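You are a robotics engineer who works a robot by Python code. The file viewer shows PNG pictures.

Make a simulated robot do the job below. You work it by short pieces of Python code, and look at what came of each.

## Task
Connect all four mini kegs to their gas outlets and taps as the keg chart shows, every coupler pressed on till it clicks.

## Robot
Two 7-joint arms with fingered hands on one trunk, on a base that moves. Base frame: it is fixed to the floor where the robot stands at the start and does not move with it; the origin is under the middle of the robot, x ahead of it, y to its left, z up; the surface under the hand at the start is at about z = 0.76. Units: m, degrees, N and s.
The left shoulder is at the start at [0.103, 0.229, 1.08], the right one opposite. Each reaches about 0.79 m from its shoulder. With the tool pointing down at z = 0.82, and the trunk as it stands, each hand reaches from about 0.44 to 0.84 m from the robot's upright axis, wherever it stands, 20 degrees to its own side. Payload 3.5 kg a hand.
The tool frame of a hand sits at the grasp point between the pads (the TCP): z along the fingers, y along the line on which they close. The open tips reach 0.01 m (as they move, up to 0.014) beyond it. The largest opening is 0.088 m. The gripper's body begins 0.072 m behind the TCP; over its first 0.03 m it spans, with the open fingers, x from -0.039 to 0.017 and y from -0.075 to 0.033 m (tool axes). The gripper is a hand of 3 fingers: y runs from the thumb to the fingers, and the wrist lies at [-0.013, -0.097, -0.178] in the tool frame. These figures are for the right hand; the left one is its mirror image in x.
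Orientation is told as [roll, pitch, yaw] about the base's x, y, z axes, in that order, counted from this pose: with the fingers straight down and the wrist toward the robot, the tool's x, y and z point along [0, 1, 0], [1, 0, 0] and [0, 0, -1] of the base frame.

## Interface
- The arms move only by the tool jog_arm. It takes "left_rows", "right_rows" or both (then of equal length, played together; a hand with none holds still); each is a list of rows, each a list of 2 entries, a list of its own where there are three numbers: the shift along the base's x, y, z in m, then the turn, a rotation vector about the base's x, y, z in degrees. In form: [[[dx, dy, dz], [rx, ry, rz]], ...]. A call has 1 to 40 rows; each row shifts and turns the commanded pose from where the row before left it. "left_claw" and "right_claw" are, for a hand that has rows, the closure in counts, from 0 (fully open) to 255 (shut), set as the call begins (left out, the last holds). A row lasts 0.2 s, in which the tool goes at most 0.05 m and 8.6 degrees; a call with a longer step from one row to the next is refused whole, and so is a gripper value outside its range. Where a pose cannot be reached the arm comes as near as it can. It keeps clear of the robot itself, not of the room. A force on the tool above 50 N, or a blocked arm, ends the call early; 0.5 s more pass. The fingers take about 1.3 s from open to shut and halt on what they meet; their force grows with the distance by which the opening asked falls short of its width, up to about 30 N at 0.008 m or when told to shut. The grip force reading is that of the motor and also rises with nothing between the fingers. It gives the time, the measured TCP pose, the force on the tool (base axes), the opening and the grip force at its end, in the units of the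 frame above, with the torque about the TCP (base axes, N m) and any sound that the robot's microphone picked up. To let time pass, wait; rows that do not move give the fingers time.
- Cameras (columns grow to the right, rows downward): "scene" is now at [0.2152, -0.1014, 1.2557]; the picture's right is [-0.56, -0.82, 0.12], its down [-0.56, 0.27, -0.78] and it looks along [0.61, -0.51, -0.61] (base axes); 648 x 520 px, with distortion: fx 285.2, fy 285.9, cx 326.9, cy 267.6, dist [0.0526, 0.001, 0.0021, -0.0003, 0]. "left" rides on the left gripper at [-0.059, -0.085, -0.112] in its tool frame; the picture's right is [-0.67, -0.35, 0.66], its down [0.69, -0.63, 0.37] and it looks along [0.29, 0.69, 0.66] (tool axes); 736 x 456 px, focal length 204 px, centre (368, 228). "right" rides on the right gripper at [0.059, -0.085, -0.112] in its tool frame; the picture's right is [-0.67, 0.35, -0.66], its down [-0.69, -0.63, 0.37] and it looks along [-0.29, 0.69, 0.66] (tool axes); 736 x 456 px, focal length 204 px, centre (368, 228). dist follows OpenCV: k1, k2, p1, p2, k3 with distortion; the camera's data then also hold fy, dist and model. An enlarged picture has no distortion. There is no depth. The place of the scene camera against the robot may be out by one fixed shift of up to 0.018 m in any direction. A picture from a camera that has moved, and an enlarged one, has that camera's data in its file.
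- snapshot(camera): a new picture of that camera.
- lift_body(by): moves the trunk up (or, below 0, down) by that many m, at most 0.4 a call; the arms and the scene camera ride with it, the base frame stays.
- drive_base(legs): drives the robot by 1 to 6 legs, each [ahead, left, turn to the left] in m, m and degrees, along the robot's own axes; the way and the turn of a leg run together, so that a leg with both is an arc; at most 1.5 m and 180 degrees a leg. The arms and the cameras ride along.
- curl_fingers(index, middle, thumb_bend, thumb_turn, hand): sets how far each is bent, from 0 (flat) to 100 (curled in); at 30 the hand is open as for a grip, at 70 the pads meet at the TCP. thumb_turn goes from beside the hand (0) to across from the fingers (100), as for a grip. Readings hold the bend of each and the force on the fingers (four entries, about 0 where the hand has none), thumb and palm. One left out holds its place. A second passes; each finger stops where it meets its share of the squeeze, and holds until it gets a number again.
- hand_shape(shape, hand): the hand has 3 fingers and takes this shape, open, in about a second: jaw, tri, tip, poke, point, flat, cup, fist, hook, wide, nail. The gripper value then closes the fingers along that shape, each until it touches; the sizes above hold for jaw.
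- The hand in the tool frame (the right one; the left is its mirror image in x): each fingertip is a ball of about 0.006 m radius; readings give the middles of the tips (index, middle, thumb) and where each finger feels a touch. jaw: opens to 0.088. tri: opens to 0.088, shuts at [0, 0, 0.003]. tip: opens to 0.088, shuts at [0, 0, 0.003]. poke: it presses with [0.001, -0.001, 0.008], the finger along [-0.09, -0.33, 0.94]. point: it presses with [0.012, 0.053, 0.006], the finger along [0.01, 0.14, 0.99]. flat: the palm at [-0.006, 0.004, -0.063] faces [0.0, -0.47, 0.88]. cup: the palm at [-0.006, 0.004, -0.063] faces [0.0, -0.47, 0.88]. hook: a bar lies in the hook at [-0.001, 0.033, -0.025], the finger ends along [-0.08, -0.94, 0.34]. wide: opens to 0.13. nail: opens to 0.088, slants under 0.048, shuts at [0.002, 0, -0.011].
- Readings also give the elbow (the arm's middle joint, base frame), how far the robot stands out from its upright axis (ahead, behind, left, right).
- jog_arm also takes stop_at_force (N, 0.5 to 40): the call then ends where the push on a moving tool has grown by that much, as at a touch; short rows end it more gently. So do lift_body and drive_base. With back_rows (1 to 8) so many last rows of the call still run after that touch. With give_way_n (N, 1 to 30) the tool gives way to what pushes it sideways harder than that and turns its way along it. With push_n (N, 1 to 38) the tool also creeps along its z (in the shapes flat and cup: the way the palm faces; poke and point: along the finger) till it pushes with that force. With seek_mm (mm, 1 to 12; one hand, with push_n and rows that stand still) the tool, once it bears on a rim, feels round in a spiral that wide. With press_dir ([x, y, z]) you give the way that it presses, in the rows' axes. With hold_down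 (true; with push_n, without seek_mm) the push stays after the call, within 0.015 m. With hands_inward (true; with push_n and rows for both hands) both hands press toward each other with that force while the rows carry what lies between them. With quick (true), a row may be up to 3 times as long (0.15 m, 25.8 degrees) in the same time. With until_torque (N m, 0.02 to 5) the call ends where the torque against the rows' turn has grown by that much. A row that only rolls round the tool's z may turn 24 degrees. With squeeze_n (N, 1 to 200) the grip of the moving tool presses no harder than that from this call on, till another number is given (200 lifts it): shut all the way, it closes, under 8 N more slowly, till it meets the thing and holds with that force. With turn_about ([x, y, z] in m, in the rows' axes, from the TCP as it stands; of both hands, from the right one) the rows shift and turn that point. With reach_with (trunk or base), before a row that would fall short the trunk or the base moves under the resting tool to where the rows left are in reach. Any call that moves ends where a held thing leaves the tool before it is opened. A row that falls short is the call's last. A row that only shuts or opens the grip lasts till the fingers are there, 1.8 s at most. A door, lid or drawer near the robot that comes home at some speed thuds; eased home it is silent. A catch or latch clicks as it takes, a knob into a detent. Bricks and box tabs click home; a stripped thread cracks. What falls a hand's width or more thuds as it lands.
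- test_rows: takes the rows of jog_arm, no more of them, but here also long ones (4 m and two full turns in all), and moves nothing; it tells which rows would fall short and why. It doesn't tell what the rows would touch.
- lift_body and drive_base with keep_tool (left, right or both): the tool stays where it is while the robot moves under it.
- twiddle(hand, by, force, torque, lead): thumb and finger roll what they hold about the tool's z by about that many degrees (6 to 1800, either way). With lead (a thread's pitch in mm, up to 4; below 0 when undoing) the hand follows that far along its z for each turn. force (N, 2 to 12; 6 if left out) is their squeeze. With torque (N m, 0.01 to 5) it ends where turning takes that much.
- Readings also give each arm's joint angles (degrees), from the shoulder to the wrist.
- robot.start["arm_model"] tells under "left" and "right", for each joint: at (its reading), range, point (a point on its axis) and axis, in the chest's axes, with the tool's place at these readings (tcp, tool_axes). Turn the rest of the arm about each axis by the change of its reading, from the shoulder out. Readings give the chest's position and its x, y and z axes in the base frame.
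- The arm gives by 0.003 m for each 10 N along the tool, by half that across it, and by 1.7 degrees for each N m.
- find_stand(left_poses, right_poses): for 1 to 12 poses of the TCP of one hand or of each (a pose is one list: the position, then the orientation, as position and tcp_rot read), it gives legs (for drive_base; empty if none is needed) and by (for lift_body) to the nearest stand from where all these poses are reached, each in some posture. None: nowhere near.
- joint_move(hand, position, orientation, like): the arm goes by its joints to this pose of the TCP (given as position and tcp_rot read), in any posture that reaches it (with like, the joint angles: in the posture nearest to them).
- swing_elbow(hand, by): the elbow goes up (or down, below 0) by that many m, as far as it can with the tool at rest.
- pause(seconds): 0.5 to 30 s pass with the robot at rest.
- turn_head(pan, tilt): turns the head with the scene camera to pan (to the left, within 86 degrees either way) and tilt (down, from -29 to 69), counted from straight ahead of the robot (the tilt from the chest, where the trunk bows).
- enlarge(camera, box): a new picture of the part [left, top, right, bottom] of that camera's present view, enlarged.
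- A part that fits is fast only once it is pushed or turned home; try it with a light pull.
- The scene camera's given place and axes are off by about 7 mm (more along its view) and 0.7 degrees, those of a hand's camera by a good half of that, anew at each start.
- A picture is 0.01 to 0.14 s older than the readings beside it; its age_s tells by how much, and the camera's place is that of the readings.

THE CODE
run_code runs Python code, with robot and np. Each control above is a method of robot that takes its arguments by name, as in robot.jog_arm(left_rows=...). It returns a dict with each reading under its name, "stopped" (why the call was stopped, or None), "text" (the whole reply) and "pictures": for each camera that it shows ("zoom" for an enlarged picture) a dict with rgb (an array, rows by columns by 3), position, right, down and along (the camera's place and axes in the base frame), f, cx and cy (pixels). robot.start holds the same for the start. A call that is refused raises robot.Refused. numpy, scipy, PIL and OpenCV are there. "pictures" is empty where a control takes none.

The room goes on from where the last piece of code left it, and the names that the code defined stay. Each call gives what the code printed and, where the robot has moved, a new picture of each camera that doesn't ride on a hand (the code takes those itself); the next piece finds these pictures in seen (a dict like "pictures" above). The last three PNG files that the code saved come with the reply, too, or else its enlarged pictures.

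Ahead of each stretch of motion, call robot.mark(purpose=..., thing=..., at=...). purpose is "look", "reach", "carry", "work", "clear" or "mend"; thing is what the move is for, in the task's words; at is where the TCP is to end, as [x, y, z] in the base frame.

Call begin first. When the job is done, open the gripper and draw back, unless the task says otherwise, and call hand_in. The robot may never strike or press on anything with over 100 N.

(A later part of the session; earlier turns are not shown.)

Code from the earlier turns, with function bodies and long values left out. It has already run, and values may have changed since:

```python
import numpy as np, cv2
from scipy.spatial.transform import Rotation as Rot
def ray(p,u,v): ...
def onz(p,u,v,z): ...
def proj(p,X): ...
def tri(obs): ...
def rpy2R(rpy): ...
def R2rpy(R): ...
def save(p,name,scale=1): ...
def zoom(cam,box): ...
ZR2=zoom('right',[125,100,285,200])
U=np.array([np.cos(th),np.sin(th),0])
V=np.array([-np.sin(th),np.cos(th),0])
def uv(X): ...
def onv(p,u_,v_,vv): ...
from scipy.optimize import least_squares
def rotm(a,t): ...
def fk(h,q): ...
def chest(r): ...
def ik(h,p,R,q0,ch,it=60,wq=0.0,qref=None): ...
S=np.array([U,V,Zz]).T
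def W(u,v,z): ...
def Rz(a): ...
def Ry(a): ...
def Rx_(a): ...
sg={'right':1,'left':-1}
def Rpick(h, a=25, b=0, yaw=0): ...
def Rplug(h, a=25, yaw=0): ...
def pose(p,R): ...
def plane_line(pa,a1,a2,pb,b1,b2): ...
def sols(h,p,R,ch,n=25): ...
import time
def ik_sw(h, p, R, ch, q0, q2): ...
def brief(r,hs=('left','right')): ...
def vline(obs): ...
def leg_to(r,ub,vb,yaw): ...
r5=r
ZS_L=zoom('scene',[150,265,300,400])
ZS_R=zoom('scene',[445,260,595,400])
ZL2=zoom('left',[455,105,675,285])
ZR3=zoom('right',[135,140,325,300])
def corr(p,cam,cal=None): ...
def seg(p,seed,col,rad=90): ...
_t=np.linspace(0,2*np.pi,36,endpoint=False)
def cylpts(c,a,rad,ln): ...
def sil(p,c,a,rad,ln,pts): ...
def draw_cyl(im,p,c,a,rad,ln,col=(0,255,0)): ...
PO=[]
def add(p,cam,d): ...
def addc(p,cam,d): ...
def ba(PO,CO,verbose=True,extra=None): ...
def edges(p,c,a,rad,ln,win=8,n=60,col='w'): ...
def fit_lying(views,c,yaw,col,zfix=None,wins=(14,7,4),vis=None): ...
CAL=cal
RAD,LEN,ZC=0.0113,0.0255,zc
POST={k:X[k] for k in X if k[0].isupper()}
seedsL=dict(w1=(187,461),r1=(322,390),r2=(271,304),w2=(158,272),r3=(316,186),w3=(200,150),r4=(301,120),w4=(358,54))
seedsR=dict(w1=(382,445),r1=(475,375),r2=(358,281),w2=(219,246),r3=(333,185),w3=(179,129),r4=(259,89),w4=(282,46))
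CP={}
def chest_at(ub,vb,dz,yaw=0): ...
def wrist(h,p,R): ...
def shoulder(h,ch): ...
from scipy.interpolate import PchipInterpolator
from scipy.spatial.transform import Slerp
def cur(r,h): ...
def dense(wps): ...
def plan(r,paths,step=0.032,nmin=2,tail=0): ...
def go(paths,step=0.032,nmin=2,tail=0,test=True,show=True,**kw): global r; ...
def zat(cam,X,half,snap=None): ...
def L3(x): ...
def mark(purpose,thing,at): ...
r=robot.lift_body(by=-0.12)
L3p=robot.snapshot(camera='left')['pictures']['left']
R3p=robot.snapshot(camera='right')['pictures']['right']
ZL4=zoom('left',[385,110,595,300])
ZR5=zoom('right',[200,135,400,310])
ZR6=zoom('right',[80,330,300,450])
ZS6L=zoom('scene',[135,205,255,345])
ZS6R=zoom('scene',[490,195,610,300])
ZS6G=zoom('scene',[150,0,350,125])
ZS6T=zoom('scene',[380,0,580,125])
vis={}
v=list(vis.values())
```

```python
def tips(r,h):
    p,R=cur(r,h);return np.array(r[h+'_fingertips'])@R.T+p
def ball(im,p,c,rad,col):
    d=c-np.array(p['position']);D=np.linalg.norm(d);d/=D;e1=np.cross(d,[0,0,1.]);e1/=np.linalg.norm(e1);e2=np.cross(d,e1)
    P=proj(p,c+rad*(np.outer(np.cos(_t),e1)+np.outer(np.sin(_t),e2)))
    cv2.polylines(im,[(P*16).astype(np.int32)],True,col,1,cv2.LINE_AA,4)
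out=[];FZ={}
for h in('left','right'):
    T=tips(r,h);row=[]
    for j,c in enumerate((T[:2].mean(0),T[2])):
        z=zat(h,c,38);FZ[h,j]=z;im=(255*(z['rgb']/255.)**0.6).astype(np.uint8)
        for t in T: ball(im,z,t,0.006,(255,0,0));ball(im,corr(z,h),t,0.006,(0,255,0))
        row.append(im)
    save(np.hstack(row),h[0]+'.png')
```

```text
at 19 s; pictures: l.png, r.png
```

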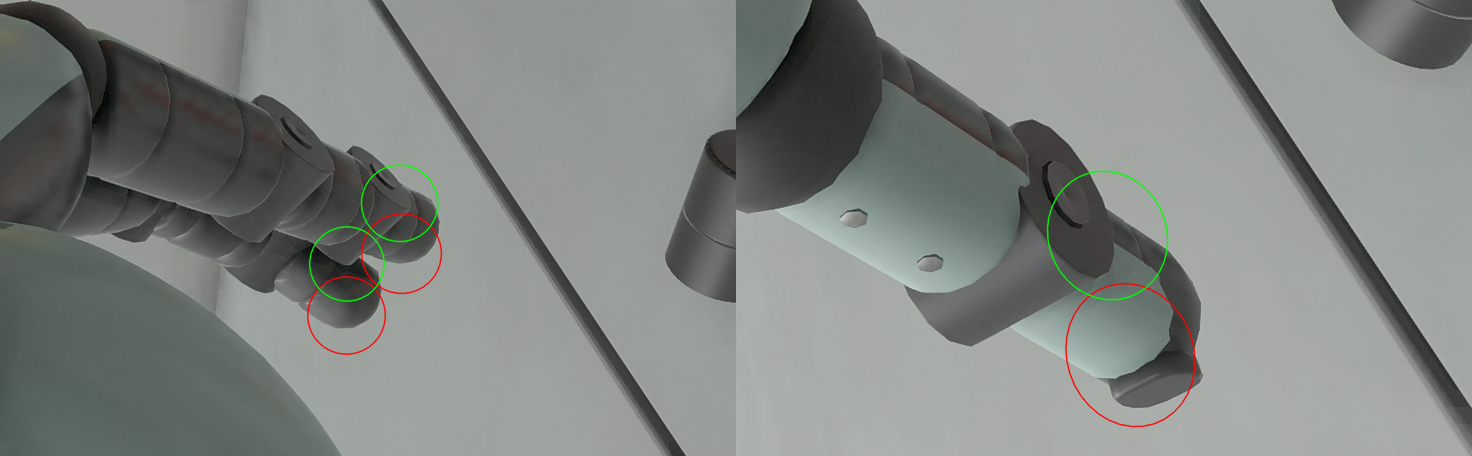

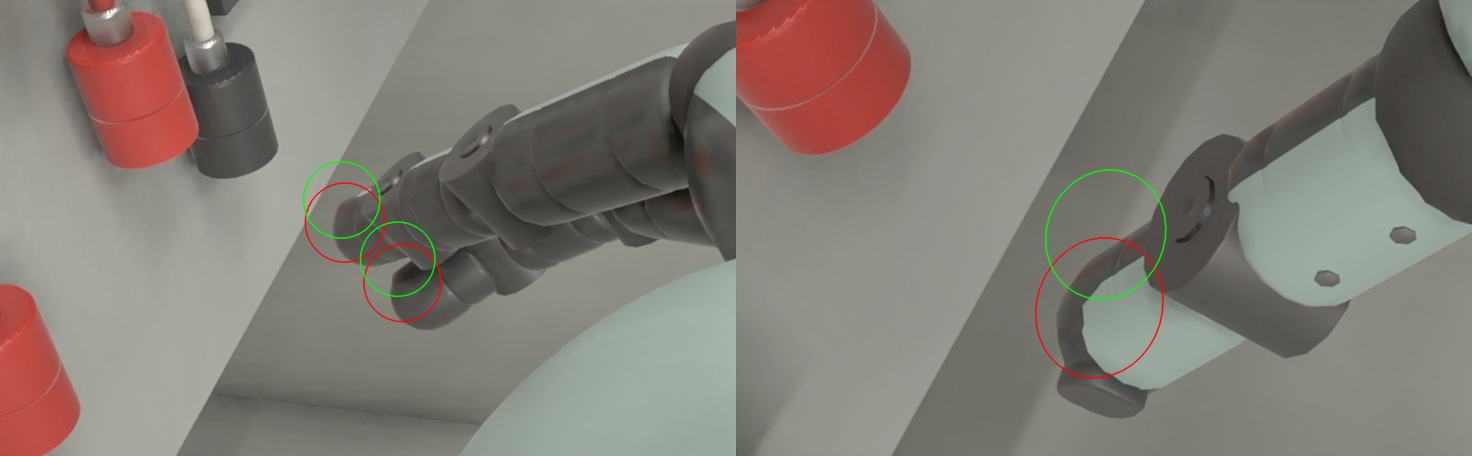

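```python
FO=[]
for h,d in (('left',[(0,(403,226),4),(0,(344,291),4),(1,(400,325),12)]),('right',[(0,(372,229),4),(0,(428,293),4),(1,(386,335),12)])):
    T=tips(r,h)
    for t,(j,px,s_) in zip(T,d): FO.append((t,FZ[h,j],h,np.array(px,float),s_))
add(ZS6G,'scene',dict(G1=(65,39),G2=(210,33),G3=(357,26),G4=(504,19),Cr=(58,309),Cb=(201,303),Gr=(426,295),Gb=(570,288),a1=(13,134),a2=(47,204),a3=(139,128),a4=(164,200),a5=(156,127),a6=(180,199),a7=(572,111),a8=(573,182)))
add(ZS6T,'scene',dict(Sr=(58,287),Sb=(210,279),Mr=(447,271),Mb=(602,264),b1=(473,84),b2=(444,162),b3=(490,84),b4=(457,161),b5=(628,78),b6=(590,155)))
add(ZL4,'left',dict(m1=(131,138)));add(ZR5,'right',dict(m2=(511,133)));add(ZS6L,'scene',dict(m1=(262,49)));add(ZS6R,'scene',dict(m2=(290,62)))
VW=[(ZS_L,'scene',[k+'L' for k in seedsL if k!='w3']),(ZS_R,'scene',[k+'R' for k in seedsR]),(ZL2,'left',['r2L','w2L','r3L','w3L','r4L']),(ZR3,'right',['r2R','w2R','r3R','w3R','r4R','w4R']),
(ZR2,'right',[k+'L' for k in seedsL]),(ZL4,'left',['r2L','w2L','r3L','w3L','r4L']),(ZR5,'right',['r2R','w2R','r3R','w3R','r4R']),(ZR6,'right',['w1R','r1R']),(ZS6L,'scene',['w4L','r4L','w3L','r3L','r2L','r1L']),(ZS6R,'scene',['w4R','r4R','w3R','r3R','w2R'])]
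def collect(VW,win):
    out=[]
    for p,cam,ks in VW:
        pc=corr(p,cam)
        for k in ks:
            c,yw=CP[k];e=edges(pc,c,Rz(yw)@V,RAD,LEN,win,n=30,col=k[0])
            if len(e)>8: out.append((k,p,cam,e))
    return out
from scipy.sparse import lil_matrix
def ba2(PO,CO,FO,verbose=True):
    pn=sorted({o[0] for o in PO});cn=sorted({o[0] for o in CO});cams=['scene','left','right']
    X0={k:tri([(corr(p,c),*px) for kk,p,c,px in PO if kk==k])[0] for k in pn}
    x0=np.r_[CAL['scene'],CAL['left'],CAL['right'],RAD,LEN,ZC,np.concatenate([X0[k] for k in pn]),np.concatenate([[*CP[k][0][:2],np.radians(CP[k][1])] for k in cn])]
    n1=21+3*len(pn)
    def un(x): return dict(scene=x[:6],left=x[6:12],right=x[12:18]),x[18],x[19],x[20],dict(zip(pn,x[21:n1].reshape(-1,3))),dict(zip(cn,x[n1:].reshape(-1,3)))
    def f(x,sp=False):
        cal,rad,ln,zc,X,Cc=un(x);res=[];cols=[];cache={}
        def cp(p,c):
            if id(p) not in cache: cache[id(p)]=corr(p,c,cal)
            return cache[id(p)]
        ci=lambda c:list(range(6*cams.index(c),6*cams.index(c)+6))
        for k,p,c,px in PO: res.append((proj(cp(p,c),X[k])-px)/1.5);i=21+3*pn.index(k);cols.append(ci(c)+[i,i+1,i+2])
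        for k,p,c,ct in CO:
            res.append(sil(cp(p,c),np.r_[Cc[k][:2],zc],Rz(np.degrees(Cc[k][2]))@V,rad,ln,ct)/(3 if c!='scene' else 2.5));i=n1+3*cn.index(k);cols.append(ci(c)+[18,19,20,i,i+1,i+2])
        for t,p,c,px,s_ in FO:
            for _ in range(3): res.append((proj(cp(p,c),t)-px)/s_/1.73);cols.append(ci(c))
        for c,sd in (('scene',(0.01,0.01)),('left',(0.0025,0.005)),('right',(0.0025,0.005))): res.append(cal[c]/np.repeat(sd,3));cols.append(ci(c))
        for j,k in enumerate(cn): res.append([Cc[k][2]/0.05]);cols.append([n1+3*j+2])
        if sp:
            M=lil_matrix((sum(len(a) for a in res),len(x)),dtype=int);i=0
            for a,c in zip(res,cols): M[i:i+len(a),c]=1;i+=len(a)
            return M
        return np.concatenate(res)
    from scipy.optimize._numdiff import approx_derivative,group_columns
    M=f(x0,True).tocsr();gr=group_columns(M)
    s=least_squares(f,x0,jac=lambda x:approx_derivative(f,x,method='2-point',abs_step=1e-6,sparsity=(M,gr)).toarray(),loss='soft_l1',x_scale=0.01,max_nfev=25)
    cal,rad,ln,zc,X,Cc=un(s.x)
    if verbose:
        print('cost',s.cost,'rad',rad,'len',ln,'zc',zc)
        for c in cal: print(c,cal[c][:3],np.degrees(cal[c][3:]))
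        e=s.fun[:2*len(PO)].reshape(-1,2)*1.5;print('rms px',np.sqrt((e**2).mean()),[(o[0],o[2],x.round(1)) for o,x in zip(PO,e) if np.abs(x).max()>3.5])
        print('tips',[(proj(corr(p,c,cal),t)-px).round() for t,p,c,px,s_ in FO])
    return cal,rad,ln,zc,X,Cc
def adopt(o):
    global CAL,RAD,LEN,ZC,POST,XX
    CAL,RAD,LEN,ZC,XX,Cc=o;POST={k:XX[k] for k in XX if k[0].isupper()}
    for k in Cc: CP[k]=(np.r_[Cc[k][:2],ZC],np.degrees(Cc[k][2]))
t0=time.time();CO2=collect(VW,7);adopt(ba2(PO,CO2,FO));print(time.time()-t0)
for k in POST: print(k,uv(POST[k]))
for k in CP: print(k,uv(CP[k][0]),round(CP[k][1],1))
print(uv(XX['m1']),uv(XX['m2']))
```

```text
cost 292.9487918614464 rad 0.011181641323267865 len 0.026659301391103202 zc 0.7750342746124351
scene [ 0.0055  0.0044 -0.0033] [ 0.0643 -0.7922  0.7247]
left [-0.0005  0.0063 -0.0046] [-0.1416  0.0722 -0.0052]
right [-0.0022  0.0049 -0.0052] [ 0.1954 -0.1618  0.3357]
rms px 0.9349448170614287 []
tips [array([  1., -16.]), array([  6., -19.]), array([-13., -64.]), array([-12., -33.]), array([-12., -38.]), array([ 16., -99.])]
9.853238821029663
Cb [ 0.8321 -0.0201  0.9803]
Cr [0.8312 0.0505 0.9804]
G1 [0.9726 0.056  1.0349]
G2 [ 0.9725 -0.0194  1.0349]
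G3 [ 0.9719 -0.0947  1.0352]
G4 [ 0.9696 -0.1698  1.0363]
Gb [ 0.8324 -0.2005  0.9807]
Gr [ 0.8321 -0.1303  0.9802]
Mb [ 0.8311 -0.5604  0.982 ]
Mr [ 0.8313 -0.4904  0.9817]
Sb [ 0.8303 -0.3802  0.9827]
Sr [ 0.8323 -0.3109  0.9807]
TA [ 0.9709 -0.3395  1.0363]
TB [ 0.9694 -0.4143  1.0369]
TC [ 0.97   -0.4892  1.0368]
TD [ 0.9709 -0.5646  1.0365]
w1L [0.4744 0.0963 0.775 ] 0.3
r1L [0.5116 0.0297 0.775 ] -0.0
r2L [0.5631 0.0712 0.775 ] 0.2
w2L [0.5844 0.145  0.775 ] 0.8
r3L [0.6408 0.0613 0.775 ] 0.4
w3L [0.6675 0.1431 0.775 ] 0.7
r4L [0.6888 0.0813 0.775 ] 2.3
w4L [0.7424 0.0538 0.775 ] 0.7
w1R [ 0.4771 -0.6066  0.775 ] 0.2
r1R [ 0.5142 -0.6728  0.775 ] 1.3
r2R [ 0.571  -0.6315  0.775 ] 0.5
w2R [ 0.595  -0.5581  0.775 ] 1.1
r3R [ 0.6352 -0.6417  0.775 ] -0.4
w3R [ 0.6783 -0.56    0.775 ] 0.7
r4R [ 0.7078 -0.622   0.775 ] 1.5
w4R [ 0.7431 -0.6502  0.775 ] -0.1
[0.7637 0.1232 0.7689] [ 0.7642 -0.6321  0.7709]
at 19 s; pictures: none, as the robot has not moved
```

```python
def epoch(p): return tuple(np.round(p['position'],3))
def ba3(PO,CO,FO,free=('scene',),tipw=1,verbose=True,sd_ep=dict(scene=(0.006,0.006),left=(0.0007,0.002),right=(0.0007,0.002))):
    pn=sorted({o[0] for o in PO});cn=sorted({o[0] for o in CO});cams=['scene','left','right']
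    eps=sorted({(o[2],epoch(o[1])) for o in PO+CO if o[2] in free})
    X0={k:tri([(corr(p,c),*px) for kk,p,c,px in PO if kk==k])[0] for k in pn}
    x0=np.r_[CAL['scene'],CAL['left'],CAL['right'],RAD,LEN,ZC,np.concatenate([X0[k] for k in pn]),np.concatenate([[*CP[k][0][:2],np.radians(CP[k][1])] for k in cn]),np.zeros(6*len(eps))]
    n1=21+3*len(pn);n2=n1+3*len(cn)
    def un(x): return dict(scene=x[:6],left=x[6:12],right=x[12:18]),x[18],x[19],x[20],dict(zip(pn,x[21:n1].reshape(-1,3))),dict(zip(cn,x[n1:n2].reshape(-1,3)))
    ei={id(o[1]):(eps.index((o[2],epoch(o[1]))) if o[2] in free else None) for o in PO+CO}
    def f(x,sp=False):
        cal,rad,ln,zc,X,Cc=un(x);res=[];cols=[];cache={};E=x[n2:].reshape(-1,6)
        def cp(p,c):
            if id(p) not in cache:
                j=ei.get(id(p));cache[id(p)]=corr(p,c,{c:cal[c]+(E[j] if j is not None else 0)})
            return cache[id(p)]
        def ci(c,p=None):
            j=ei.get(id(p));return list(range(6*cams.index(c),6*cams.index(c)+6))+([] if j is None else list(range(n2+6*j,n2+6*j+6)))
        for k,p,c,px in PO: res.append((proj(cp(p,c),X[k])-px)/1.5);i=21+3*pn.index(k);cols.append(ci(c,p)+[i,i+1,i+2])
        for k,p,c,ct in CO:
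            res.append(sil(cp(p,c),np.r_[Cc[k][:2],zc],Rz(np.degrees(Cc[k][2]))@V,rad,ln,ct)/(3 if c!='scene' else 2.5));i=n1+3*cn.index(k);cols.append(ci(c,p)+[18,19,20,i,i+1,i+2])
        quad=lambda a:np.tile(np.array(a)/6,36)
        for t,p,c,px,s_ in FO: res.append(quad(tipw*(proj(corr(p,c,cal),t)-px)/s_));cols.append(ci(c))
        for c,sd in (('scene',(0.01,0.01)),('left',(0.0025,0.005)),('right',(0.0025,0.005))): res.append(quad(cal[c]/np.repeat(sd,3)));cols.append(ci(c))
        for j,e in enumerate(eps): res.append(quad(E[j]/np.repeat(sd_ep[e[0]],3)));cols.append(list(range(n2+6*j,n2+6*j+6)))
        for j,k in enumerate(cn): res.append([Cc[k][2]/0.05]);cols.append([n1+3*j+2])
        if sp:
            M=lil_matrix((sum(len(a) for a in res),len(x)),dtype=int);i=0
            for a,c in zip(res,cols): M[i:i+len(a),c]=1;i+=len(a)
            return M
        return np.concatenate(res)
    from scipy.optimize._numdiff import approx_derivative,group_columns
    M=f(x0,True).tocsr();gr=group_columns(M)
    s=least_squares(f,x0,jac=lambda x:approx_derivative(f,x,method='2-point',abs_step=1e-6,sparsity=(M,gr)).toarray(),loss='soft_l1',x_scale=0.01,max_nfev=25)
    cal,rad,ln,zc,X,Cc=un(s.x)
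    if verbose:
        print('cost',s.cost,'rad',rad,'len',ln,'zc',zc)
        for c in cal: print(c,cal[c][:3],np.degrees(cal[c][3:]))
        for e,x in zip(eps,s.x[n2:].reshape(-1,6)): print('  ',e[0],np.array(e[1]),(x[:3]*1000).round(1),np.degrees(x[3:]).round(2))
        e=s.fun[:2*len(PO)].reshape(-1,2)*1.5;print('rms px',np.sqrt((e**2).mean()),[(o[0],o[2],x.round(1)) for o,x in zip(PO,e) if np.abs(x).max()>3.5])
        print('tips',[(proj(corr(p,c,cal),t)-px).round() for t,p,c,px,s_ in FO])
        print({k:uv(X[k]) for k in ('G1','TD','Cb','Mb','m1','m2')},{k:uv([*Cc[k][:2],zc]) for k in ('w3L','w3R')})
    return cal,rad,ln,zc,X,Cc
o1=ba3(PO,CO2,FO);o2=ba3(PO,CO2,FO,free=('scene','left','right'));o3=ba3(PO,CO2,FO,tipw=0.01)
```

```text
cost 215.23075880595772 rad 0.011190860685525428 len 0.02664971214684275 zc 0.7717782526169406
scene [0.0023 0.0033 0.0031] [ 0.1481 -0.6279  0.6501]
left [-0.0004  0.0035  0.0023] [-0.0344  0.0434 -0.0074]
right [-0.0041 -0.0016 -0.0008] [-0.0971  0.1044  0.2648]
   scene [ 0.236 -0.289  1.396] [ 0.8 -1.   0.4] [ 0.03 -0.09  0.1 ]
   scene [ 0.239 -0.085  1.303] [-0.3  4.7  1.2] [ 0.03 -0.07  0.02]
   scene [ 0.298 -0.305  1.25 ] [ 0.3 -2.6 -0.4] [-0.01 -0.06  0.12]
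rms px 0.726776978005389 []
tips [array([-1.,  2.]), array([2., 0.]), array([1., 2.]), array([-3.,  2.]), array([-2., -3.]), array([ 23., -18.])]
{'G1': array([0.9781, 0.0571, 1.0323]), 'TD': array([ 0.9773, -0.5635,  1.0337]), 'Cb': array([ 0.838 , -0.0186,  0.9777]), 'Mb': array([ 0.8376, -0.5592,  0.979 ]), 'm1': array([0.771 , 0.1248, 0.7655]), 'm2': array([ 0.7713, -0.6315,  0.7674])} {'w3L': array([0.6746, 0.1448, 0.7718]), 'w3R': array([ 0.685 , -0.5588,  0.7718])}
cost 198.78198925156113 rad 0.01118732829442223 len 0.026700503191034324 zc 0.7716371588936058
scene [0.0034 0.003  0.0035] [ 0.0693 -0.7019  0.5927]
left [-0.0003  0.0033  0.0014] [-0.137   0.1     0.0005]
right [-0.0033 -0.0019 -0.    ] [-0.0989 -0.1016  0.1214]
   left [ 0.334 -0.118  1.338] [-0.  0. -0.] [-0.03  0.03 -0.05]
   left [ 0.491 -0.14   0.926] [ 0.4 -0.1  0.3] [0.03 0.03 0.02]
   left [ 0.493 -0.141  1.043] [ 0.1  0.  -0.3] [ 0.01 -0.    0.03]
   right [ 0.225 -0.38   1.315] [ 0.4  0.1 -0.2] [-0.01  0.08  0.  ]
   right [ 0.34  -0.623  0.922] [-0.   0.2 -0.1] [-0.01 -0.05 -0.05]
   right [ 0.341 -0.624  1.041] [ 0.1 -0.6 -0.2] [0.02 0.03 0.07]
   scene [ 0.236 -0.289  1.396] [ 0.6 -1.4  0.4] [-0.   -0.07  0.08]
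   scene [ 0.239 -0.085  1.303] [0.4 4.8 1.3] [ 0.02 -0.12  0.05]
   scene [ 0.298 -0.305  1.25 ] [ 0.3 -2.3 -0.5] [ 0.01 -0.05  0.08]
rms px 0.7325759080648941 []
tips [array([-3.,  2.]), array([1., 0.]), array([-3., -3.]), array([-4.,  3.]), array([-3., -1.]), array([ 16., -12.])]
{'G1': array([0.9762, 0.0567, 1.0319]), 'TD': array([ 0.9776, -0.5631,  1.0327]), 'Cb': array([ 0.8367, -0.0191,  0.9776]), 'Mb': array([ 0.8374, -0.5586,  0.9787]), 'm1': array([0.7698, 0.1243, 0.7651]), 'm2': array([ 0.7722, -0.6321,  0.7661])} {'w3L': array([0.6734, 0.1441, 0.7716]), 'w3R': array([ 0.685 , -0.5588,  0.7716])}
cost 207.4042288139009 rad 0.011173686288555584 len 0.02661294075220285 zc 0.7739964422833703
scene [0.0038 0.0034 0.0014] [ 0.1566 -0.6226  0.6599]
left [-0.0016  0.0029 -0.0005] [-0.087   0.1517  0.0389]
right [-0.0026  0.0009 -0.0023] [-0.0254  0.0478  0.3151]
   scene [ 0.236 -0.289  1.396] [ 1.2 -0.4  0.2] [ 0.04 -0.12  0.11]
   scene [ 0.239 -0.085  1.303] [-0.3  3.5  1. ] [ 0.02 -0.03 -0.  ]
   scene [ 0.298 -0.305  1.25 ] [ 0.4 -1.9 -0.6] [-0.   -0.07  0.12]
rms px 0.7508359511696672 []
tips [array([5., 6.]), array([9., 4.]), array([ 6., -8.]), array([-13., -13.]), array([-12., -17.]), array([ 10., -50.])]
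{'G1': array([0.9773, 0.0555, 1.0335]), 'TD': array([ 0.974 , -0.5644,  1.0358]), 'Cb': array([ 0.8366, -0.0204,  0.9792]), 'Mb': array([ 0.8347, -0.56  ,  0.9812]), 'm1': array([0.7694, 0.123 , 0.7672]), 'm2': array([ 0.7688, -0.6322,  0.7698])} {'w3L': array([0.6727, 0.1426, 0.774 ]), 'w3R': array([ 0.6828, -0.5598,  0.774 ])}
at 19 s; pictures: none, as the robot has not moved
```

```python
adopt(o2)
for k in POST: print(k,uv(POST[k]),end='; ')
print()
A=28
def clear(pts):
    P=np.array([uv(p) for p in pts]);Q=np.vstack([np.linspace(P[1],P[3],12),np.linspace(P[3],P[4],6),np.linspace(P[4],P[5],10)])
    tb=np.hypot(np.maximum(0,0.435-Q[:,0]),np.maximum(0,Q[:,2]-0.76)).min()
    rk=np.hypot(np.maximum(0,Q[:,0]-0.40),np.maximum(0,Q[:,1]+0.755)).min()
    return round(tb,3),round(rk,3)
ch=chest(r)
for h,k in(('left','w3L'),('right','w3R')):
    print(h,'now',clear(fk(h,r[h+'_joint angles'])[2]@ch[1].T+ch[0]))
    q,e,er,pts=ik(h,CP[k][0],Rpick(h,A),r[h+'_joint angles'],ch);print(' minnorm',q.round(),uv(pts[3]),clear(pts))
    for q2 in (0,10,20,30,40):
        q,e,pts=ik_sw(h,CP[k][0],Rpick(h,A),ch,q,q2);print('  ',q.round(),uv(pts[3]).round(3),clear(pts))
```

```text
Cb [ 0.8367 -0.0191  0.9776]; Cr [0.8355 0.0511 0.9777]; G1 [0.9762 0.0567 1.0319]; G2 [ 0.9765 -0.0184  1.0319]; G3 [ 0.9757 -0.0934  1.0325]; G4 [ 0.9735 -0.1682  1.0336]; Gb [ 0.8367 -0.1989  0.9785]; Gr [ 0.8363 -0.129   0.9779]; Mb [ 0.8374 -0.5586  0.9787]; Mr [ 0.8379 -0.4889  0.9781]; Sb [ 0.8359 -0.3784  0.9796]; Sr [ 0.8375 -0.3091  0.9778]; TA [ 0.9768 -0.3378  1.0326]; TB [ 0.9756 -0.4127  1.0332]; TC [ 0.9769 -0.4878  1.0328]; TD [ 0.9776 -0.5631  1.0327]; 
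left now (np.float64(0.09), np.float64(0.795))
 minnorm [  19.   13.    4.  120.   22. -107.   26.] [0.3287 0.1058 0.7933] (np.float64(0.065), np.float64(0.795))
   [  21.    0.   13.  120.   13. -102.   10.] [0.332 0.042 0.787] (np.float64(0.06), np.float64(0.795))
   [  20.   10.    6.  120.   20. -106.   22.] [0.329 0.092 0.79 ] (np.float64(0.063), np.float64(0.795))
   [  19.   20.   -0.  120.   27. -109.   34.] [0.33  0.139 0.803] (np.float64(0.072), np.float64(0.795))
   [  20.   30.   -7.  120.   33. -110.   45.] [0.336 0.183 0.825] (np.float64(0.086), np.float64(0.795))
   [  22.   40.  -14.  120.   39. -110.   56.] [0.346 0.223 0.854] (np.float64(0.106), np.float64(0.795))
right now (np.float64(0.081), np.float64(0.257))
 minnorm [  23.    8.   12.  118.   18. -104.   14.] [ 0.3441 -0.4708  0.7837] (np.float64(0.053), np.float64(0.279))
   [  25.    0.   18.  118.   13. -101.    5.] [ 0.35  -0.433  0.784] (np.float64(0.052), np.float64(0.305))
   [  22.   10.   10.  118.   20. -105.   17.] [ 0.343 -0.483  0.785] (np.float64(0.055), np.float64(0.269))
   [  21.   20.    4.  118.   27. -108.   29.] [ 0.341 -0.531  0.796] (np.float64(0.063), np.float64(0.224))
   [  21.   30.   -3.  118.   33. -109.   40.] [ 0.343 -0.576  0.815] (np.float64(0.077), np.float64(0.179))
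   [  22.   40.  -10.  118.   39. -109.   50.] [ 0.349 -0.617  0.843] (np.float64(0.097), np.float64(0.138))
at 19 s; pictures: none, as the robot has not moved
```

```python
mark('reach','both couplers of the white line for Cider',CP['w3R'][0])
up=np.array([0,0,1.])
go({'left':[(CP['w3L'][0]+0.04*up,Rpick('left',A))],'right':[(CP['w3R'][0]+0.04*up,Rpick('right',A))]},left_claw=150,right_claw=150)
ch=chest(r)
for h in sg: print(h,clear(fk(h,r[h+'_joint angles'])[2]@ch[1].T+ch[0]),r[h+'_fingertips'],r[h+'_bend'])
vis={};HZ={}
for h,k in(('left','w3L'),('right','w3R')):
    z=zat(h,CP[k][0]+0.02*up,60);HZ[h]=z
    c,yw,e,E=fit_lying([(z,h)],*CP[k],'w',zfix=ZC,vis=vis);print(k,uv(c),uv(CP[k][0]),yw,e)
    for t in tips(r,h): ball(vis[id(z)],corr(z,h),t,0.006,(255,0,0))
save(np.hstack(list(vis.values())),'a.png')
```

```text
t 20.9 stopped None base [0.1016, -0.2237, -17.3] chest [0.1494, -0.2544, 1.0908]
  left uvz [0.6716 0.146  0.8077] rot [28.3, 0.5, -17.3] F [-0.4, 1.0, 0.2] open 0.0369 gf 0.1 elb [0.332 0.127 0.801] q [23.1, 14.9, 4.8, 122.6, 28.6, -117.2, 29.5]
  right uvz [ 0.687  -0.5594  0.8113] rot [-27.9, -0.2, -17.6] F [0.3, 0.7, 0.6] open 0.0363 gf 0.0 elb [ 0.351 -0.472  0.802] q [26.8, 10.4, 12.2, 120.1, 24.7, -114.3, 18.8]
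   err left [-1.9  1.9 -3.9] 0.6
   err right [ 2.  -0.6 -0.3] 0.4
   out [0.576, 0.258, 0.356, 0.395] {}
right (np.float64(0.059), np.float64(0.272)) [[0.0055, 0.0236, 0.0038], [-0.0087, 0.0239, 0.0025], [0.0004, -0.0247, 0.002]] [53.0, 53.0, 53.0, 100.0]
left (np.float64(0.071), np.float64(0.796)) [[-0.0048, 0.0239, 0.0026], [0.0093, 0.0241, 0.0042], [-0.0001, -0.0246, 0.0022]] [53.0, 54.0, 52.0, 100.0]
w3L [0.6714 0.1437 0.7737] [0.6734 0.1441 0.7716] 1.1166371830978934 0.3542741033559196
w3R [ 0.6844 -0.5562  0.7723] [ 0.685  -0.5588  0.7716] 0.8248147132668922 0.5189286638998851
at 21 s; pictures: scene, a.png
```

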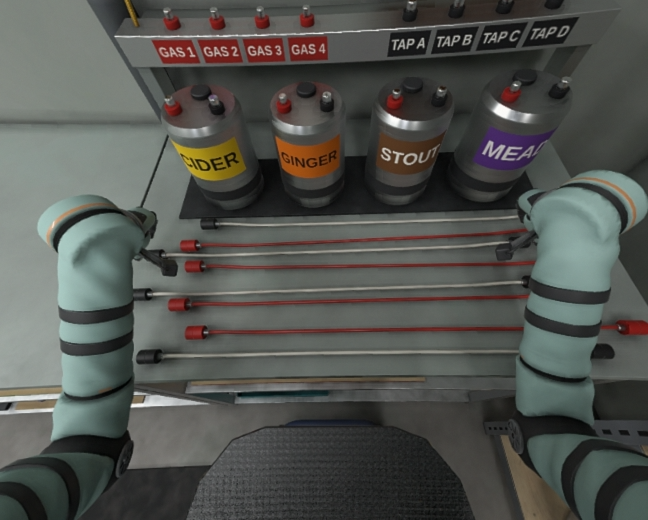

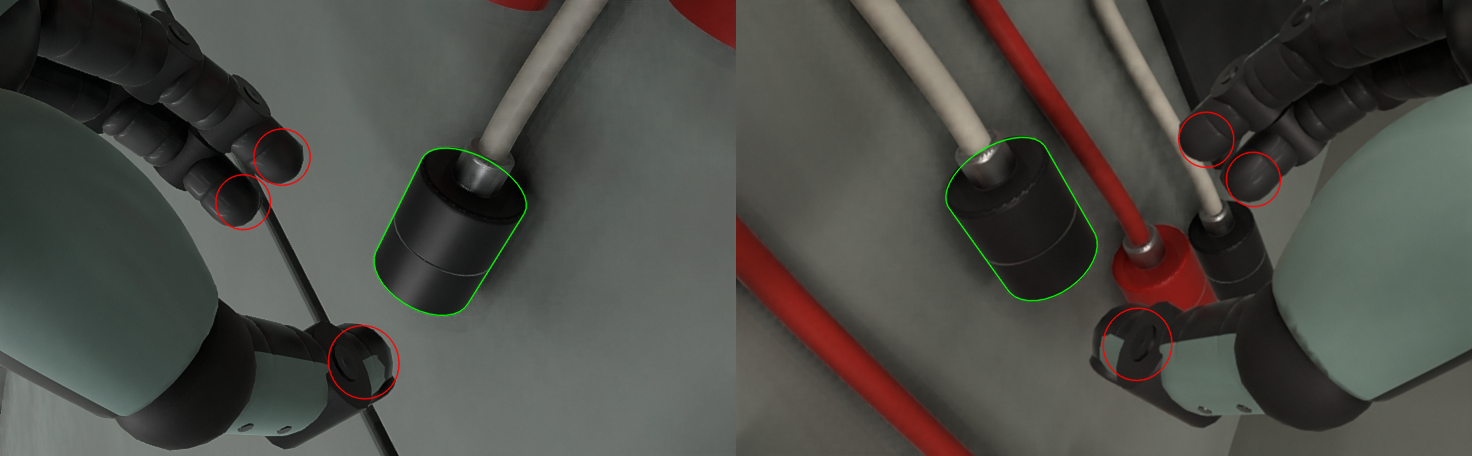

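```python
r=robot.swing_elbow(hand='right',by=0.04);brief(r,['right'])
def mdir(h,yaw=0): return -sg[h]*(Rz(yaw)@V)   # mouth direction of a lying coupler
def grip_pose(h,c,yaw,a,b=0): return c-0.004*mdir(h,yaw)+0.0012*up,Rpick(h,a,b,yaw)
cL=W(0.6725,0.144,ZC);cR=W(0.6845,-0.5575,ZC)
gl=grip_pose('left',cL,1,A);gr=grip_pose('right',cR,0.8,A)
go({'left':[gl],'right':[gr]},step=0.012,tail=1)
ch=chest(r)
for h in sg: print(h,clear(fk(h,r[h+'_joint angles'])[2]@ch[1].T+ch[0]),r[h+'_finger forces'])
vis={}
for h,k in(('left','w3L'),('right','w3R')):
    z=zat(h,CP[k][0],50);HZ[h]=z;im=(255*(z['rgb']/255.)**0.7).astype(np.uint8)
    draw_cyl(im,corr(z,h),CP[k][0],V,RAD,LEN)
    for t in tips(r,h): ball(im,corr(z,h),t,0.006,(255,0,0))
    vis[h]=im
save(np.hstack(list(vis.values())),'a.png')
```

```text
t 21.8 stopped None base [0.1016, -0.2237, -17.3] chest [0.1493, -0.2561, 1.0897]
  right uvz [ 0.687  -0.5593  0.8104] rot [-28.2, -0.1, -17.8] F [0.4, 0.1, -0.2] open 0.0363 gf 0.0 elb [ 0.345 -0.567  0.833] q [24.9, 31.0, -1.2, 120.2, 39.6, -118.2, 42.7]
t 23.0 stopped None base [0.1016, -0.2237, -17.3] chest [0.1478, -0.255, 1.0897]
  left uvz [0.6729 0.14   0.7731] rot [28.1, -0.2, -16.3] F [-0.2, -0.2, 0.2] open 0.0369 gf 0.0 elb [0.314 0.13  0.798] q [19.9, 16.3, 0.6, 119.0, 23.0, -108.4, 31.6]
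  right uvz [ 0.6845 -0.5537  0.7763] rot [-28.0, -0.4, -16.3] F [-0.1, 0.5, 5.2] open 0.037 gf 0.0 elb [ 0.328 -0.575  0.832] q [21.4, 32.0, -4.7, 117.7, 34.0, -108.4, 41.1]
   err left [0.3 0.  0.3] 0.2
   err right [ 0.1 -0.2  3.5] 0.4
   out [0.573, 0.258, 0.366, 0.472] {}
right (np.float64(0.079), np.float64(0.171)) [0.0, 0.0, 0.1, 0.0, 0.0, 0.0]
left (np.float64(0.064), np.float64(0.795)) [0.1, 0.0, 0.1, 0.1, 0.1, 0.0]
at 23 s; pictures: scene, a.png
```

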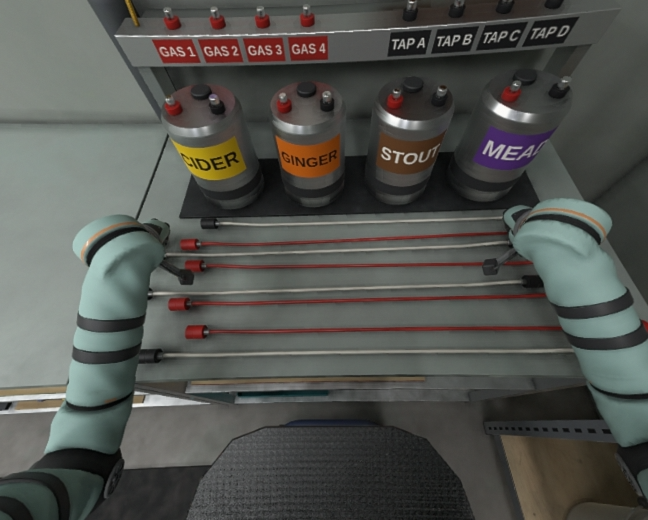

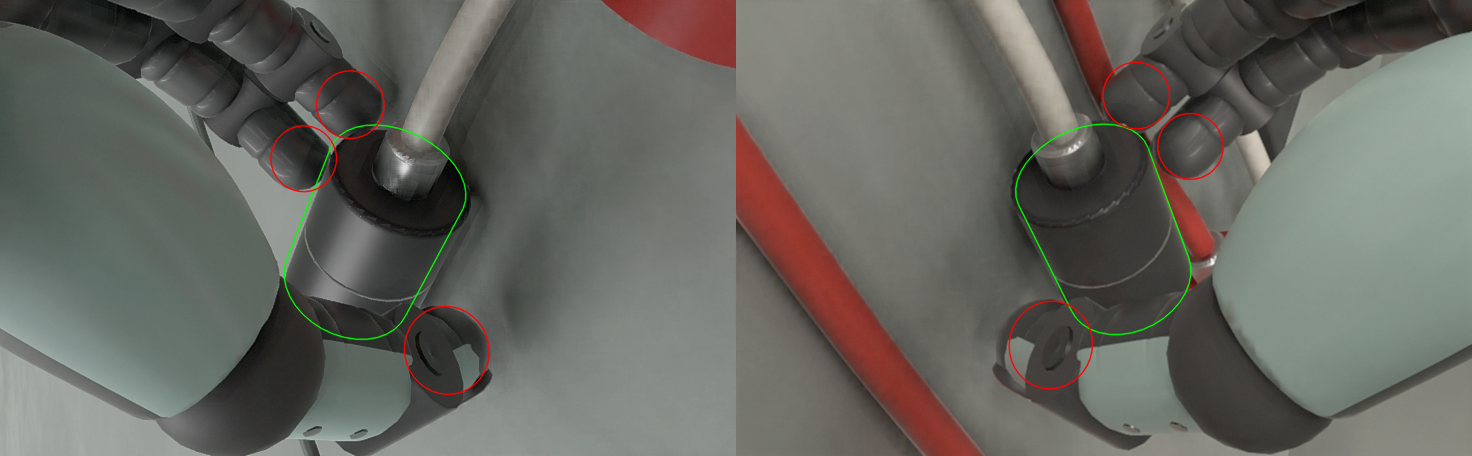

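```python
Z0=[[0,0,0],[0,0,0]]
r=robot.jog_arm(left_rows=[Z0,Z0],right_rows=[[L3(-0.001*U),[0,0,0]],Z0],left_claw=178,right_claw=178)
brief(r);print(r['right_finger forces'],r['right_fingertips'])
def look(hs=('left','right'),half=50,cyl=None,g=0.7):
    v=[]
    for h in hs:
        z=zat(h,cur(r,h)[0],half);HZ[h]=z;im=(255*(z['rgb']/255.)**g).astype(np.uint8)
        for t in tips(r,h): ball(im,corr(z,h),t,0.006,(255,0,0))
        if cyl and h in cyl: draw_cyl(im,corr(z,h),*cyl[h],RAD,LEN)
        v.append(im)
    save(np.hstack(v),'a.png')
look()
```

```text
t 24.8 stopped None base [0.1016, -0.2237, -17.3] chest [0.148, -0.256, 1.0903]
  left uvz [0.6738 0.1401 0.7735] rot [28.1, -0.2, -16.3] F [0.6, 0.2, 1.7] open 0.0258 gf 0.0 elb [0.314 0.133 0.797] q [19.8, 16.3, 0.6, 118.9, 23.0, -108.3, 31.6]
  right uvz [ 0.6807 -0.5534  0.7743] rot [-27.8, -0.2, -16.3] F [0.3, 0.0, 0.3] open 0.025 gf 0.0 elb [ 0.326 -0.574  0.83 ] q [20.8, 32.6, -5.3, 118.3, 34.5, -108.7, 42.2]
[0.1, 0.1, 0.1, 0.0, 0.0, 0.0] [[0.0055, 0.0192, 0.0048], [-0.0088, 0.0195, 0.0044], [-0.0011, -0.0201, 0.0029]]
at 25 s; pictures: scene, a.png
```

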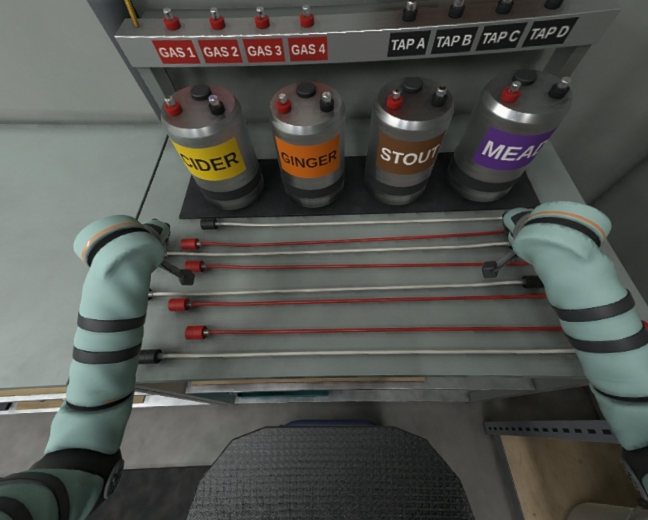

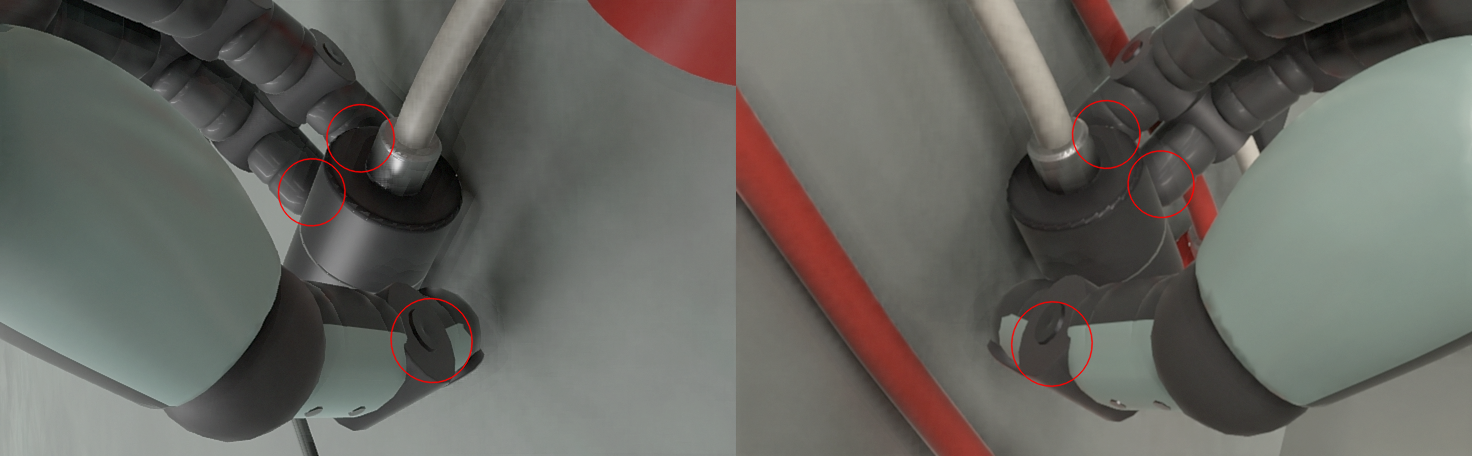

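```python
d=gr[0]+0.0005*up-cur(r,'right')[0]
r=robot.jog_arm(left_rows=[Z0,Z0],right_rows=[[L3(d*0.8),[0,0,0]],Z0],left_claw=255,right_claw=255)
brief(r)
for h in sg: print(r[h+'_finger forces'],r[h+'_fingertips'],r[h+'_bend'])
print(r['text'])
look()
```

```text
t 26.0 stopped None base [0.1016, -0.2237, -17.3] chest [0.1483, -0.2561, 1.0902]
  left uvz [0.6737 0.1392 0.773 ] rot [28.1, -0.2, -16.3] F [0.3, -0.8, 0.6] open 0.0187 gf 25.0 elb [0.314 0.133 0.797] q [19.8, 16.3, 0.6, 118.9, 22.9, -108.2, 31.7]
  right uvz [ 0.6845 -0.5547  0.7735] rot [-27.8, -0.1, -16.4] F [0.1, 0.4, 1.1] open 0.0158 gf 30.4 elb [ 0.326 -0.576  0.832] q [21.3, 32.7, -5.3, 117.6, 34.4, -108.4, 42.0]
[16.7, 8.7, 0.1, 0.1, 25.7, 0.0] [[0.0051, 0.0137, 0.0041], [-0.0107, 0.0152, 0.0032], [0.0001, -0.0138, 0.0021]] [63.0, 62.0, 63.0, 100.0]
[3.6, 2.5, 0.0, 0.1, 5.9, 0.0] [[-0.005, 0.0143, 0.003], [0.0097, 0.0132, 0.0028], [-0.0002, -0.0162, 0.0019]] [63.0, 63.0, 61.0, 100.0]
t: 26.0
left_position: [0.6846, -0.0674, 0.773]
left_tcp_rot: [28.1, -0.2, -16.3]
left_ft_force: [0.3, -0.8, 0.6]
left_moment: [-0.02, -0.03, -0.04]
left_opening: 0.0187
left_finger_force: 25.0
left_shape: jaw
left_bend: [63.0, 63.0, 61.0, 100.0]
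left_finger forces: [3.6, 2.5, 0.0, 0.1, 5.9, 0.0]
left_fingertips: [[-0.005, 0.0143, 0.003], [0.0097, 0.0132, 0.0028], [-0.0002, -0.0162, 0.0019]]
left_touch: [[-0.0051, 0.011, 0.0036], [0.0092, 0.0103, 0.0036], [-0.0005, -0.0121, 0.002]]
left_joint angles: [19.8, 16.3, 0.6, 118.9, 22.9, -108.2, 31.7]
left_elbow: [0.3393, 0.034, 0.7966]
right_position: [0.4886, -0.7332, 0.7735]
right_tcp_rot: [-27.8, -0.1, -16.4]
right_ft_force: [0.1, 0.4, 1.1]
right_moment: [-0.04, 0.02, 0.01]
right_opening: 0.0158
right_finger_force: 30.4
right_shape: jaw
right_bend: [63.0, 62.0, 63.0, 100.0]
right_finger forces: [16.7, 8.7, 0.1, 0.1, 25.7, 0.0]
right_fingertips: [[0.0051, 0.0137, 0.0041], [-0.0107, 0.0152, 0.0032], [0.0001, -0.0138, 0.0021]]
right_touch: [[0.005, 0.0104, 0.0029], [-0.0093, 0.0104, 0.003], [0.0003, -0.0099, 0.0019]]
right_joint angles: [21.3, 32.7, -5.3, 117.6, 34.4, -108.4, 42.0]
right_elbow: [0.1399, -0.6467, 0.8323]
left joints allow a turn about the tool's z of: [300.0, -90.0]
right joints allow a turn about the tool's z of: [140.0, -290.0]
trunk travel left (down, up): [-0.17, 0.285]
robot x, y, heading: [0.1016, -0.2237, -17.3]
stands out: [0.566, 0.258, 0.365, 0.476]
chest position: [0.1483, -0.2561, 1.0902]
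chest axes: [[0.9302, -0.2865, -0.2292], [0.2978, 0.9545, 0.0153], [0.2144, -0.0824, 0.9733]]
head pan, tilt: [-0.1, 48.0]
at 26 s; pictures: scene, a.png
```

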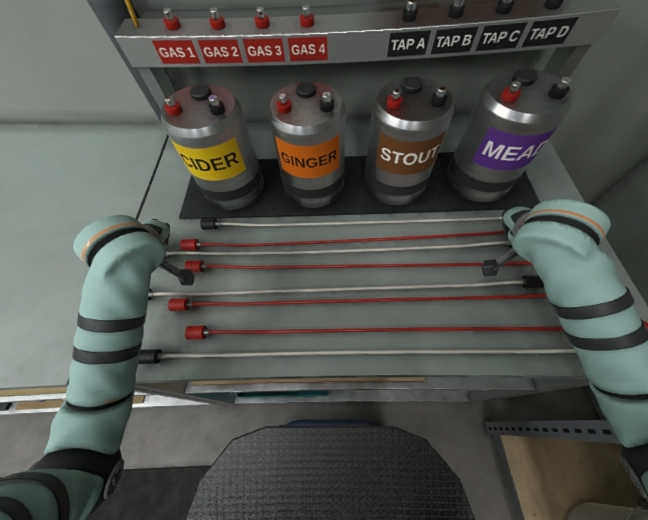

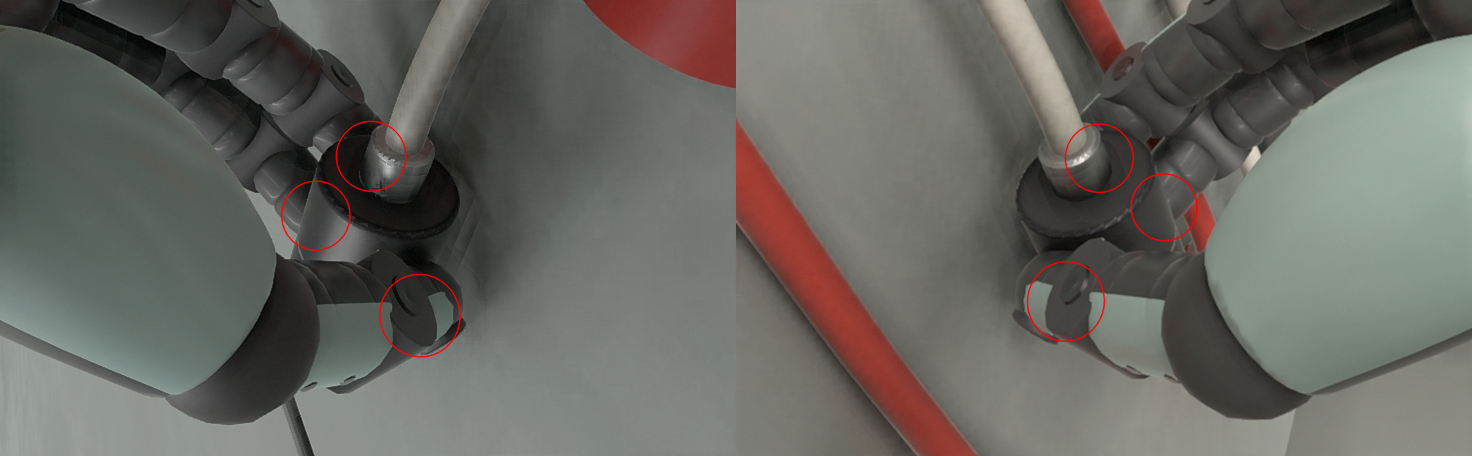

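```python
def half(Ra,Rb,t): return Slerp([0,1],Rot.from_matrix(np.array([Ra,Rb])))(t).as_matrix()
RL=Rplug('left',A,20);RR=Rplug('right',A,25);pl,Rl=cur(r,'left');pr,Rr=cur(r,'right')
paths={'left':[(pl+W(0,-0.012,0.05),Rl),(W(0.68,0.07,0.98),half(Rl,RL,0.55)),(W(0.73,0.01,1.06),half(Rl,RL,0.95)),(POST['Cb']+W(-0.03,0.005,0.055),RL)],
'right':[(pr+W(0,0.012,0.05),Rr),(W(0.70,-0.48,1.0),half(Rr,RR,0.5)),(W(0.80,-0.39,1.10),half(Rr,RR,0.9)),(POST['TA']+W(-0.035,-0.01,0.055),RR)]}
def sim(paths,r,ch=None,verbose=True):
    rows=plan(r,paths);ch=ch or chest(r)
    for h in paths:
        p,R=cur(r,h);q=np.array(r[h+'_joint angles']);o=[]
        for d,w in rows[h+'_rows']:
            p=p+d;R=Rot.from_rotvec(w,degrees=True).as_matrix()@R;q,e,er,pts=ik(h,p,R,q,ch);o.append((e,*clear(pts),*q))
        o=np.array(o);print(h,len(o),'maxerr',o[:,0].max().round(4),'min table',o[:,1].min(),'min rack',o[:,2].min(),'qend',o[-1,3:].round(),'q6 min',o[:,8].min().round())
    print(robot.test_rows(**rows)['text'][:400])
sim(paths,r)
```

```text
left 28 maxerr 0.0002 min table 0.058 min rack 0.66 qend [ 55. -16.  13. 117.  -9. -99. 105.] q6 min -138.0
right 28 maxerr 0.0 min table 0.06 min rack 0.172 qend [ 77.   8.   2.  79.   7. -94. 124.] q6 min -155.0
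every row is in reach
left fingertips at the last pose, as now bent (base frame): [[0.779, -0.245, 1.035], [0.773, -0.241, 1.023], [0.759, -0.266, 1.032]]
right fingertips at the last pose, as now bent (base frame): [[0.803, -0.622, 1.091], [0.795, -0.625, 1.079], [0.794, -0.596, 1.087]]
at 26 s; pictures: scene
```

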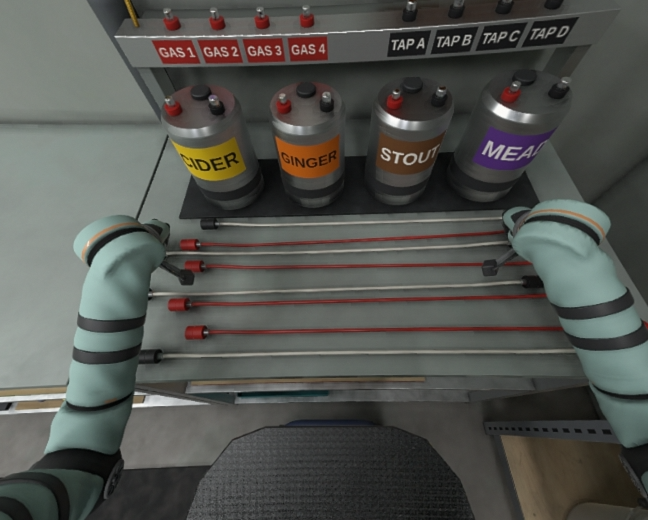

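```python
paths={'left':[(pl+W(0,-0.012,0.05),half(Rl,RL,0.06)),(W(0.69,0.075,0.93),half(Rl,RL,0.55)),(W(0.74,0.01,1.05),RL)],
'right':[(pr+W(0,0.012,0.05),half(Rr,RR,0.06)),(W(0.71,-0.49,0.94),half(Rr,RR,0.55)),(W(0.77,-0.40,1.09),RR)]}
sim(paths,r)
mark('carry','white line: couplers to Cider black post and TAP A',paths['right'][-1][0])
robot.turn_head(pan=0,tilt=32)
go(paths)
for h in sg: print(r[h+'_finger forces'],r[h+'_fingertips'],r.get(h+'_touch'))
look()
for h in sg: save(robot.snapshot(camera=h)['pictures'][h],h[0]+'.png')
```

```text
left 23 maxerr 0.0001 min table 0.061 min rack 0.661 qend [  53.  -21.   14.  133.   -5. -109.   98.] q6 min -126.0
right 23 maxerr 0.0001 min table 0.054 min rack 0.172 qend [  62.   -7.   12.  126.   13. -124.  112.] q6 min -132.0
every row is in reach
left fingertips at the last pose, as now bent (base frame): [[0.722, -0.202, 1.053], [0.717, -0.198, 1.04], [0.702, -0.223, 1.05]]
right fingertips at the last pose, as now bent (base frame): [[0.623, -0.62, 1.094], [0.616, -0.624, 1.081], [0.615, -0.594, 1.09]]
t 33.1 stopped None base [0.1016, -0.2237, -17.3] chest [0.1504, -0.2554, 1.0906]
  left uvz [0.7406 0.0111 1.047 ] rot [-62.4, -0.1, 52.6] F [0.1, 0.6, -0.5] open 0.0153 gf 20.9 elb [0.455 0.067 0.856] q [48.5, 9.2, -3.1, 132.7, 24.4, -132.3, 139.8]
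  right uvz [ 0.767  -0.3974  1.0926] rot [62.4, -0.1, -81.7] F [0.3, 0.3, -0.6] open 0.013 gf 29.8 elb [ 0.491 -0.412  0.898] q [59.0, 7.8, 2.8, 126.2, 29.6, -133.1, 132.3]
   err left [ 0.6  1.1 -3. ] 0.4
   err right [-3.   2.6  2.6] 0.7
   out [0.623, 0.258, 0.296, 0.319] {}
[19.2, 10.2, 0.0, 0.0, 29.1, 0.1] [[0.0051, 0.0131, 0.0024], [-0.0093, 0.0138, 0.0025], [0.0001, -0.0138, 0.0021]] [[0.005, 0.0111, 0.0034], [-0.0088, 0.0107, 0.0033], [0.0008, -0.0109, 0.0024]]
[12.3, 6.9, 0.1, 0.1, 19.6, 0.1] [[-0.0067, 0.0141, 0.0031], [0.0087, 0.0138, 0.003], [-0.0011, -0.0142, 0.0021]] [[-0.0064, 0.0107, 0.002], [0.0092, 0.011, 0.0041], [-0.0006, -0.0114, 0.002]]
at 36 s; pictures: scene, a.png, r.png, l.png
```

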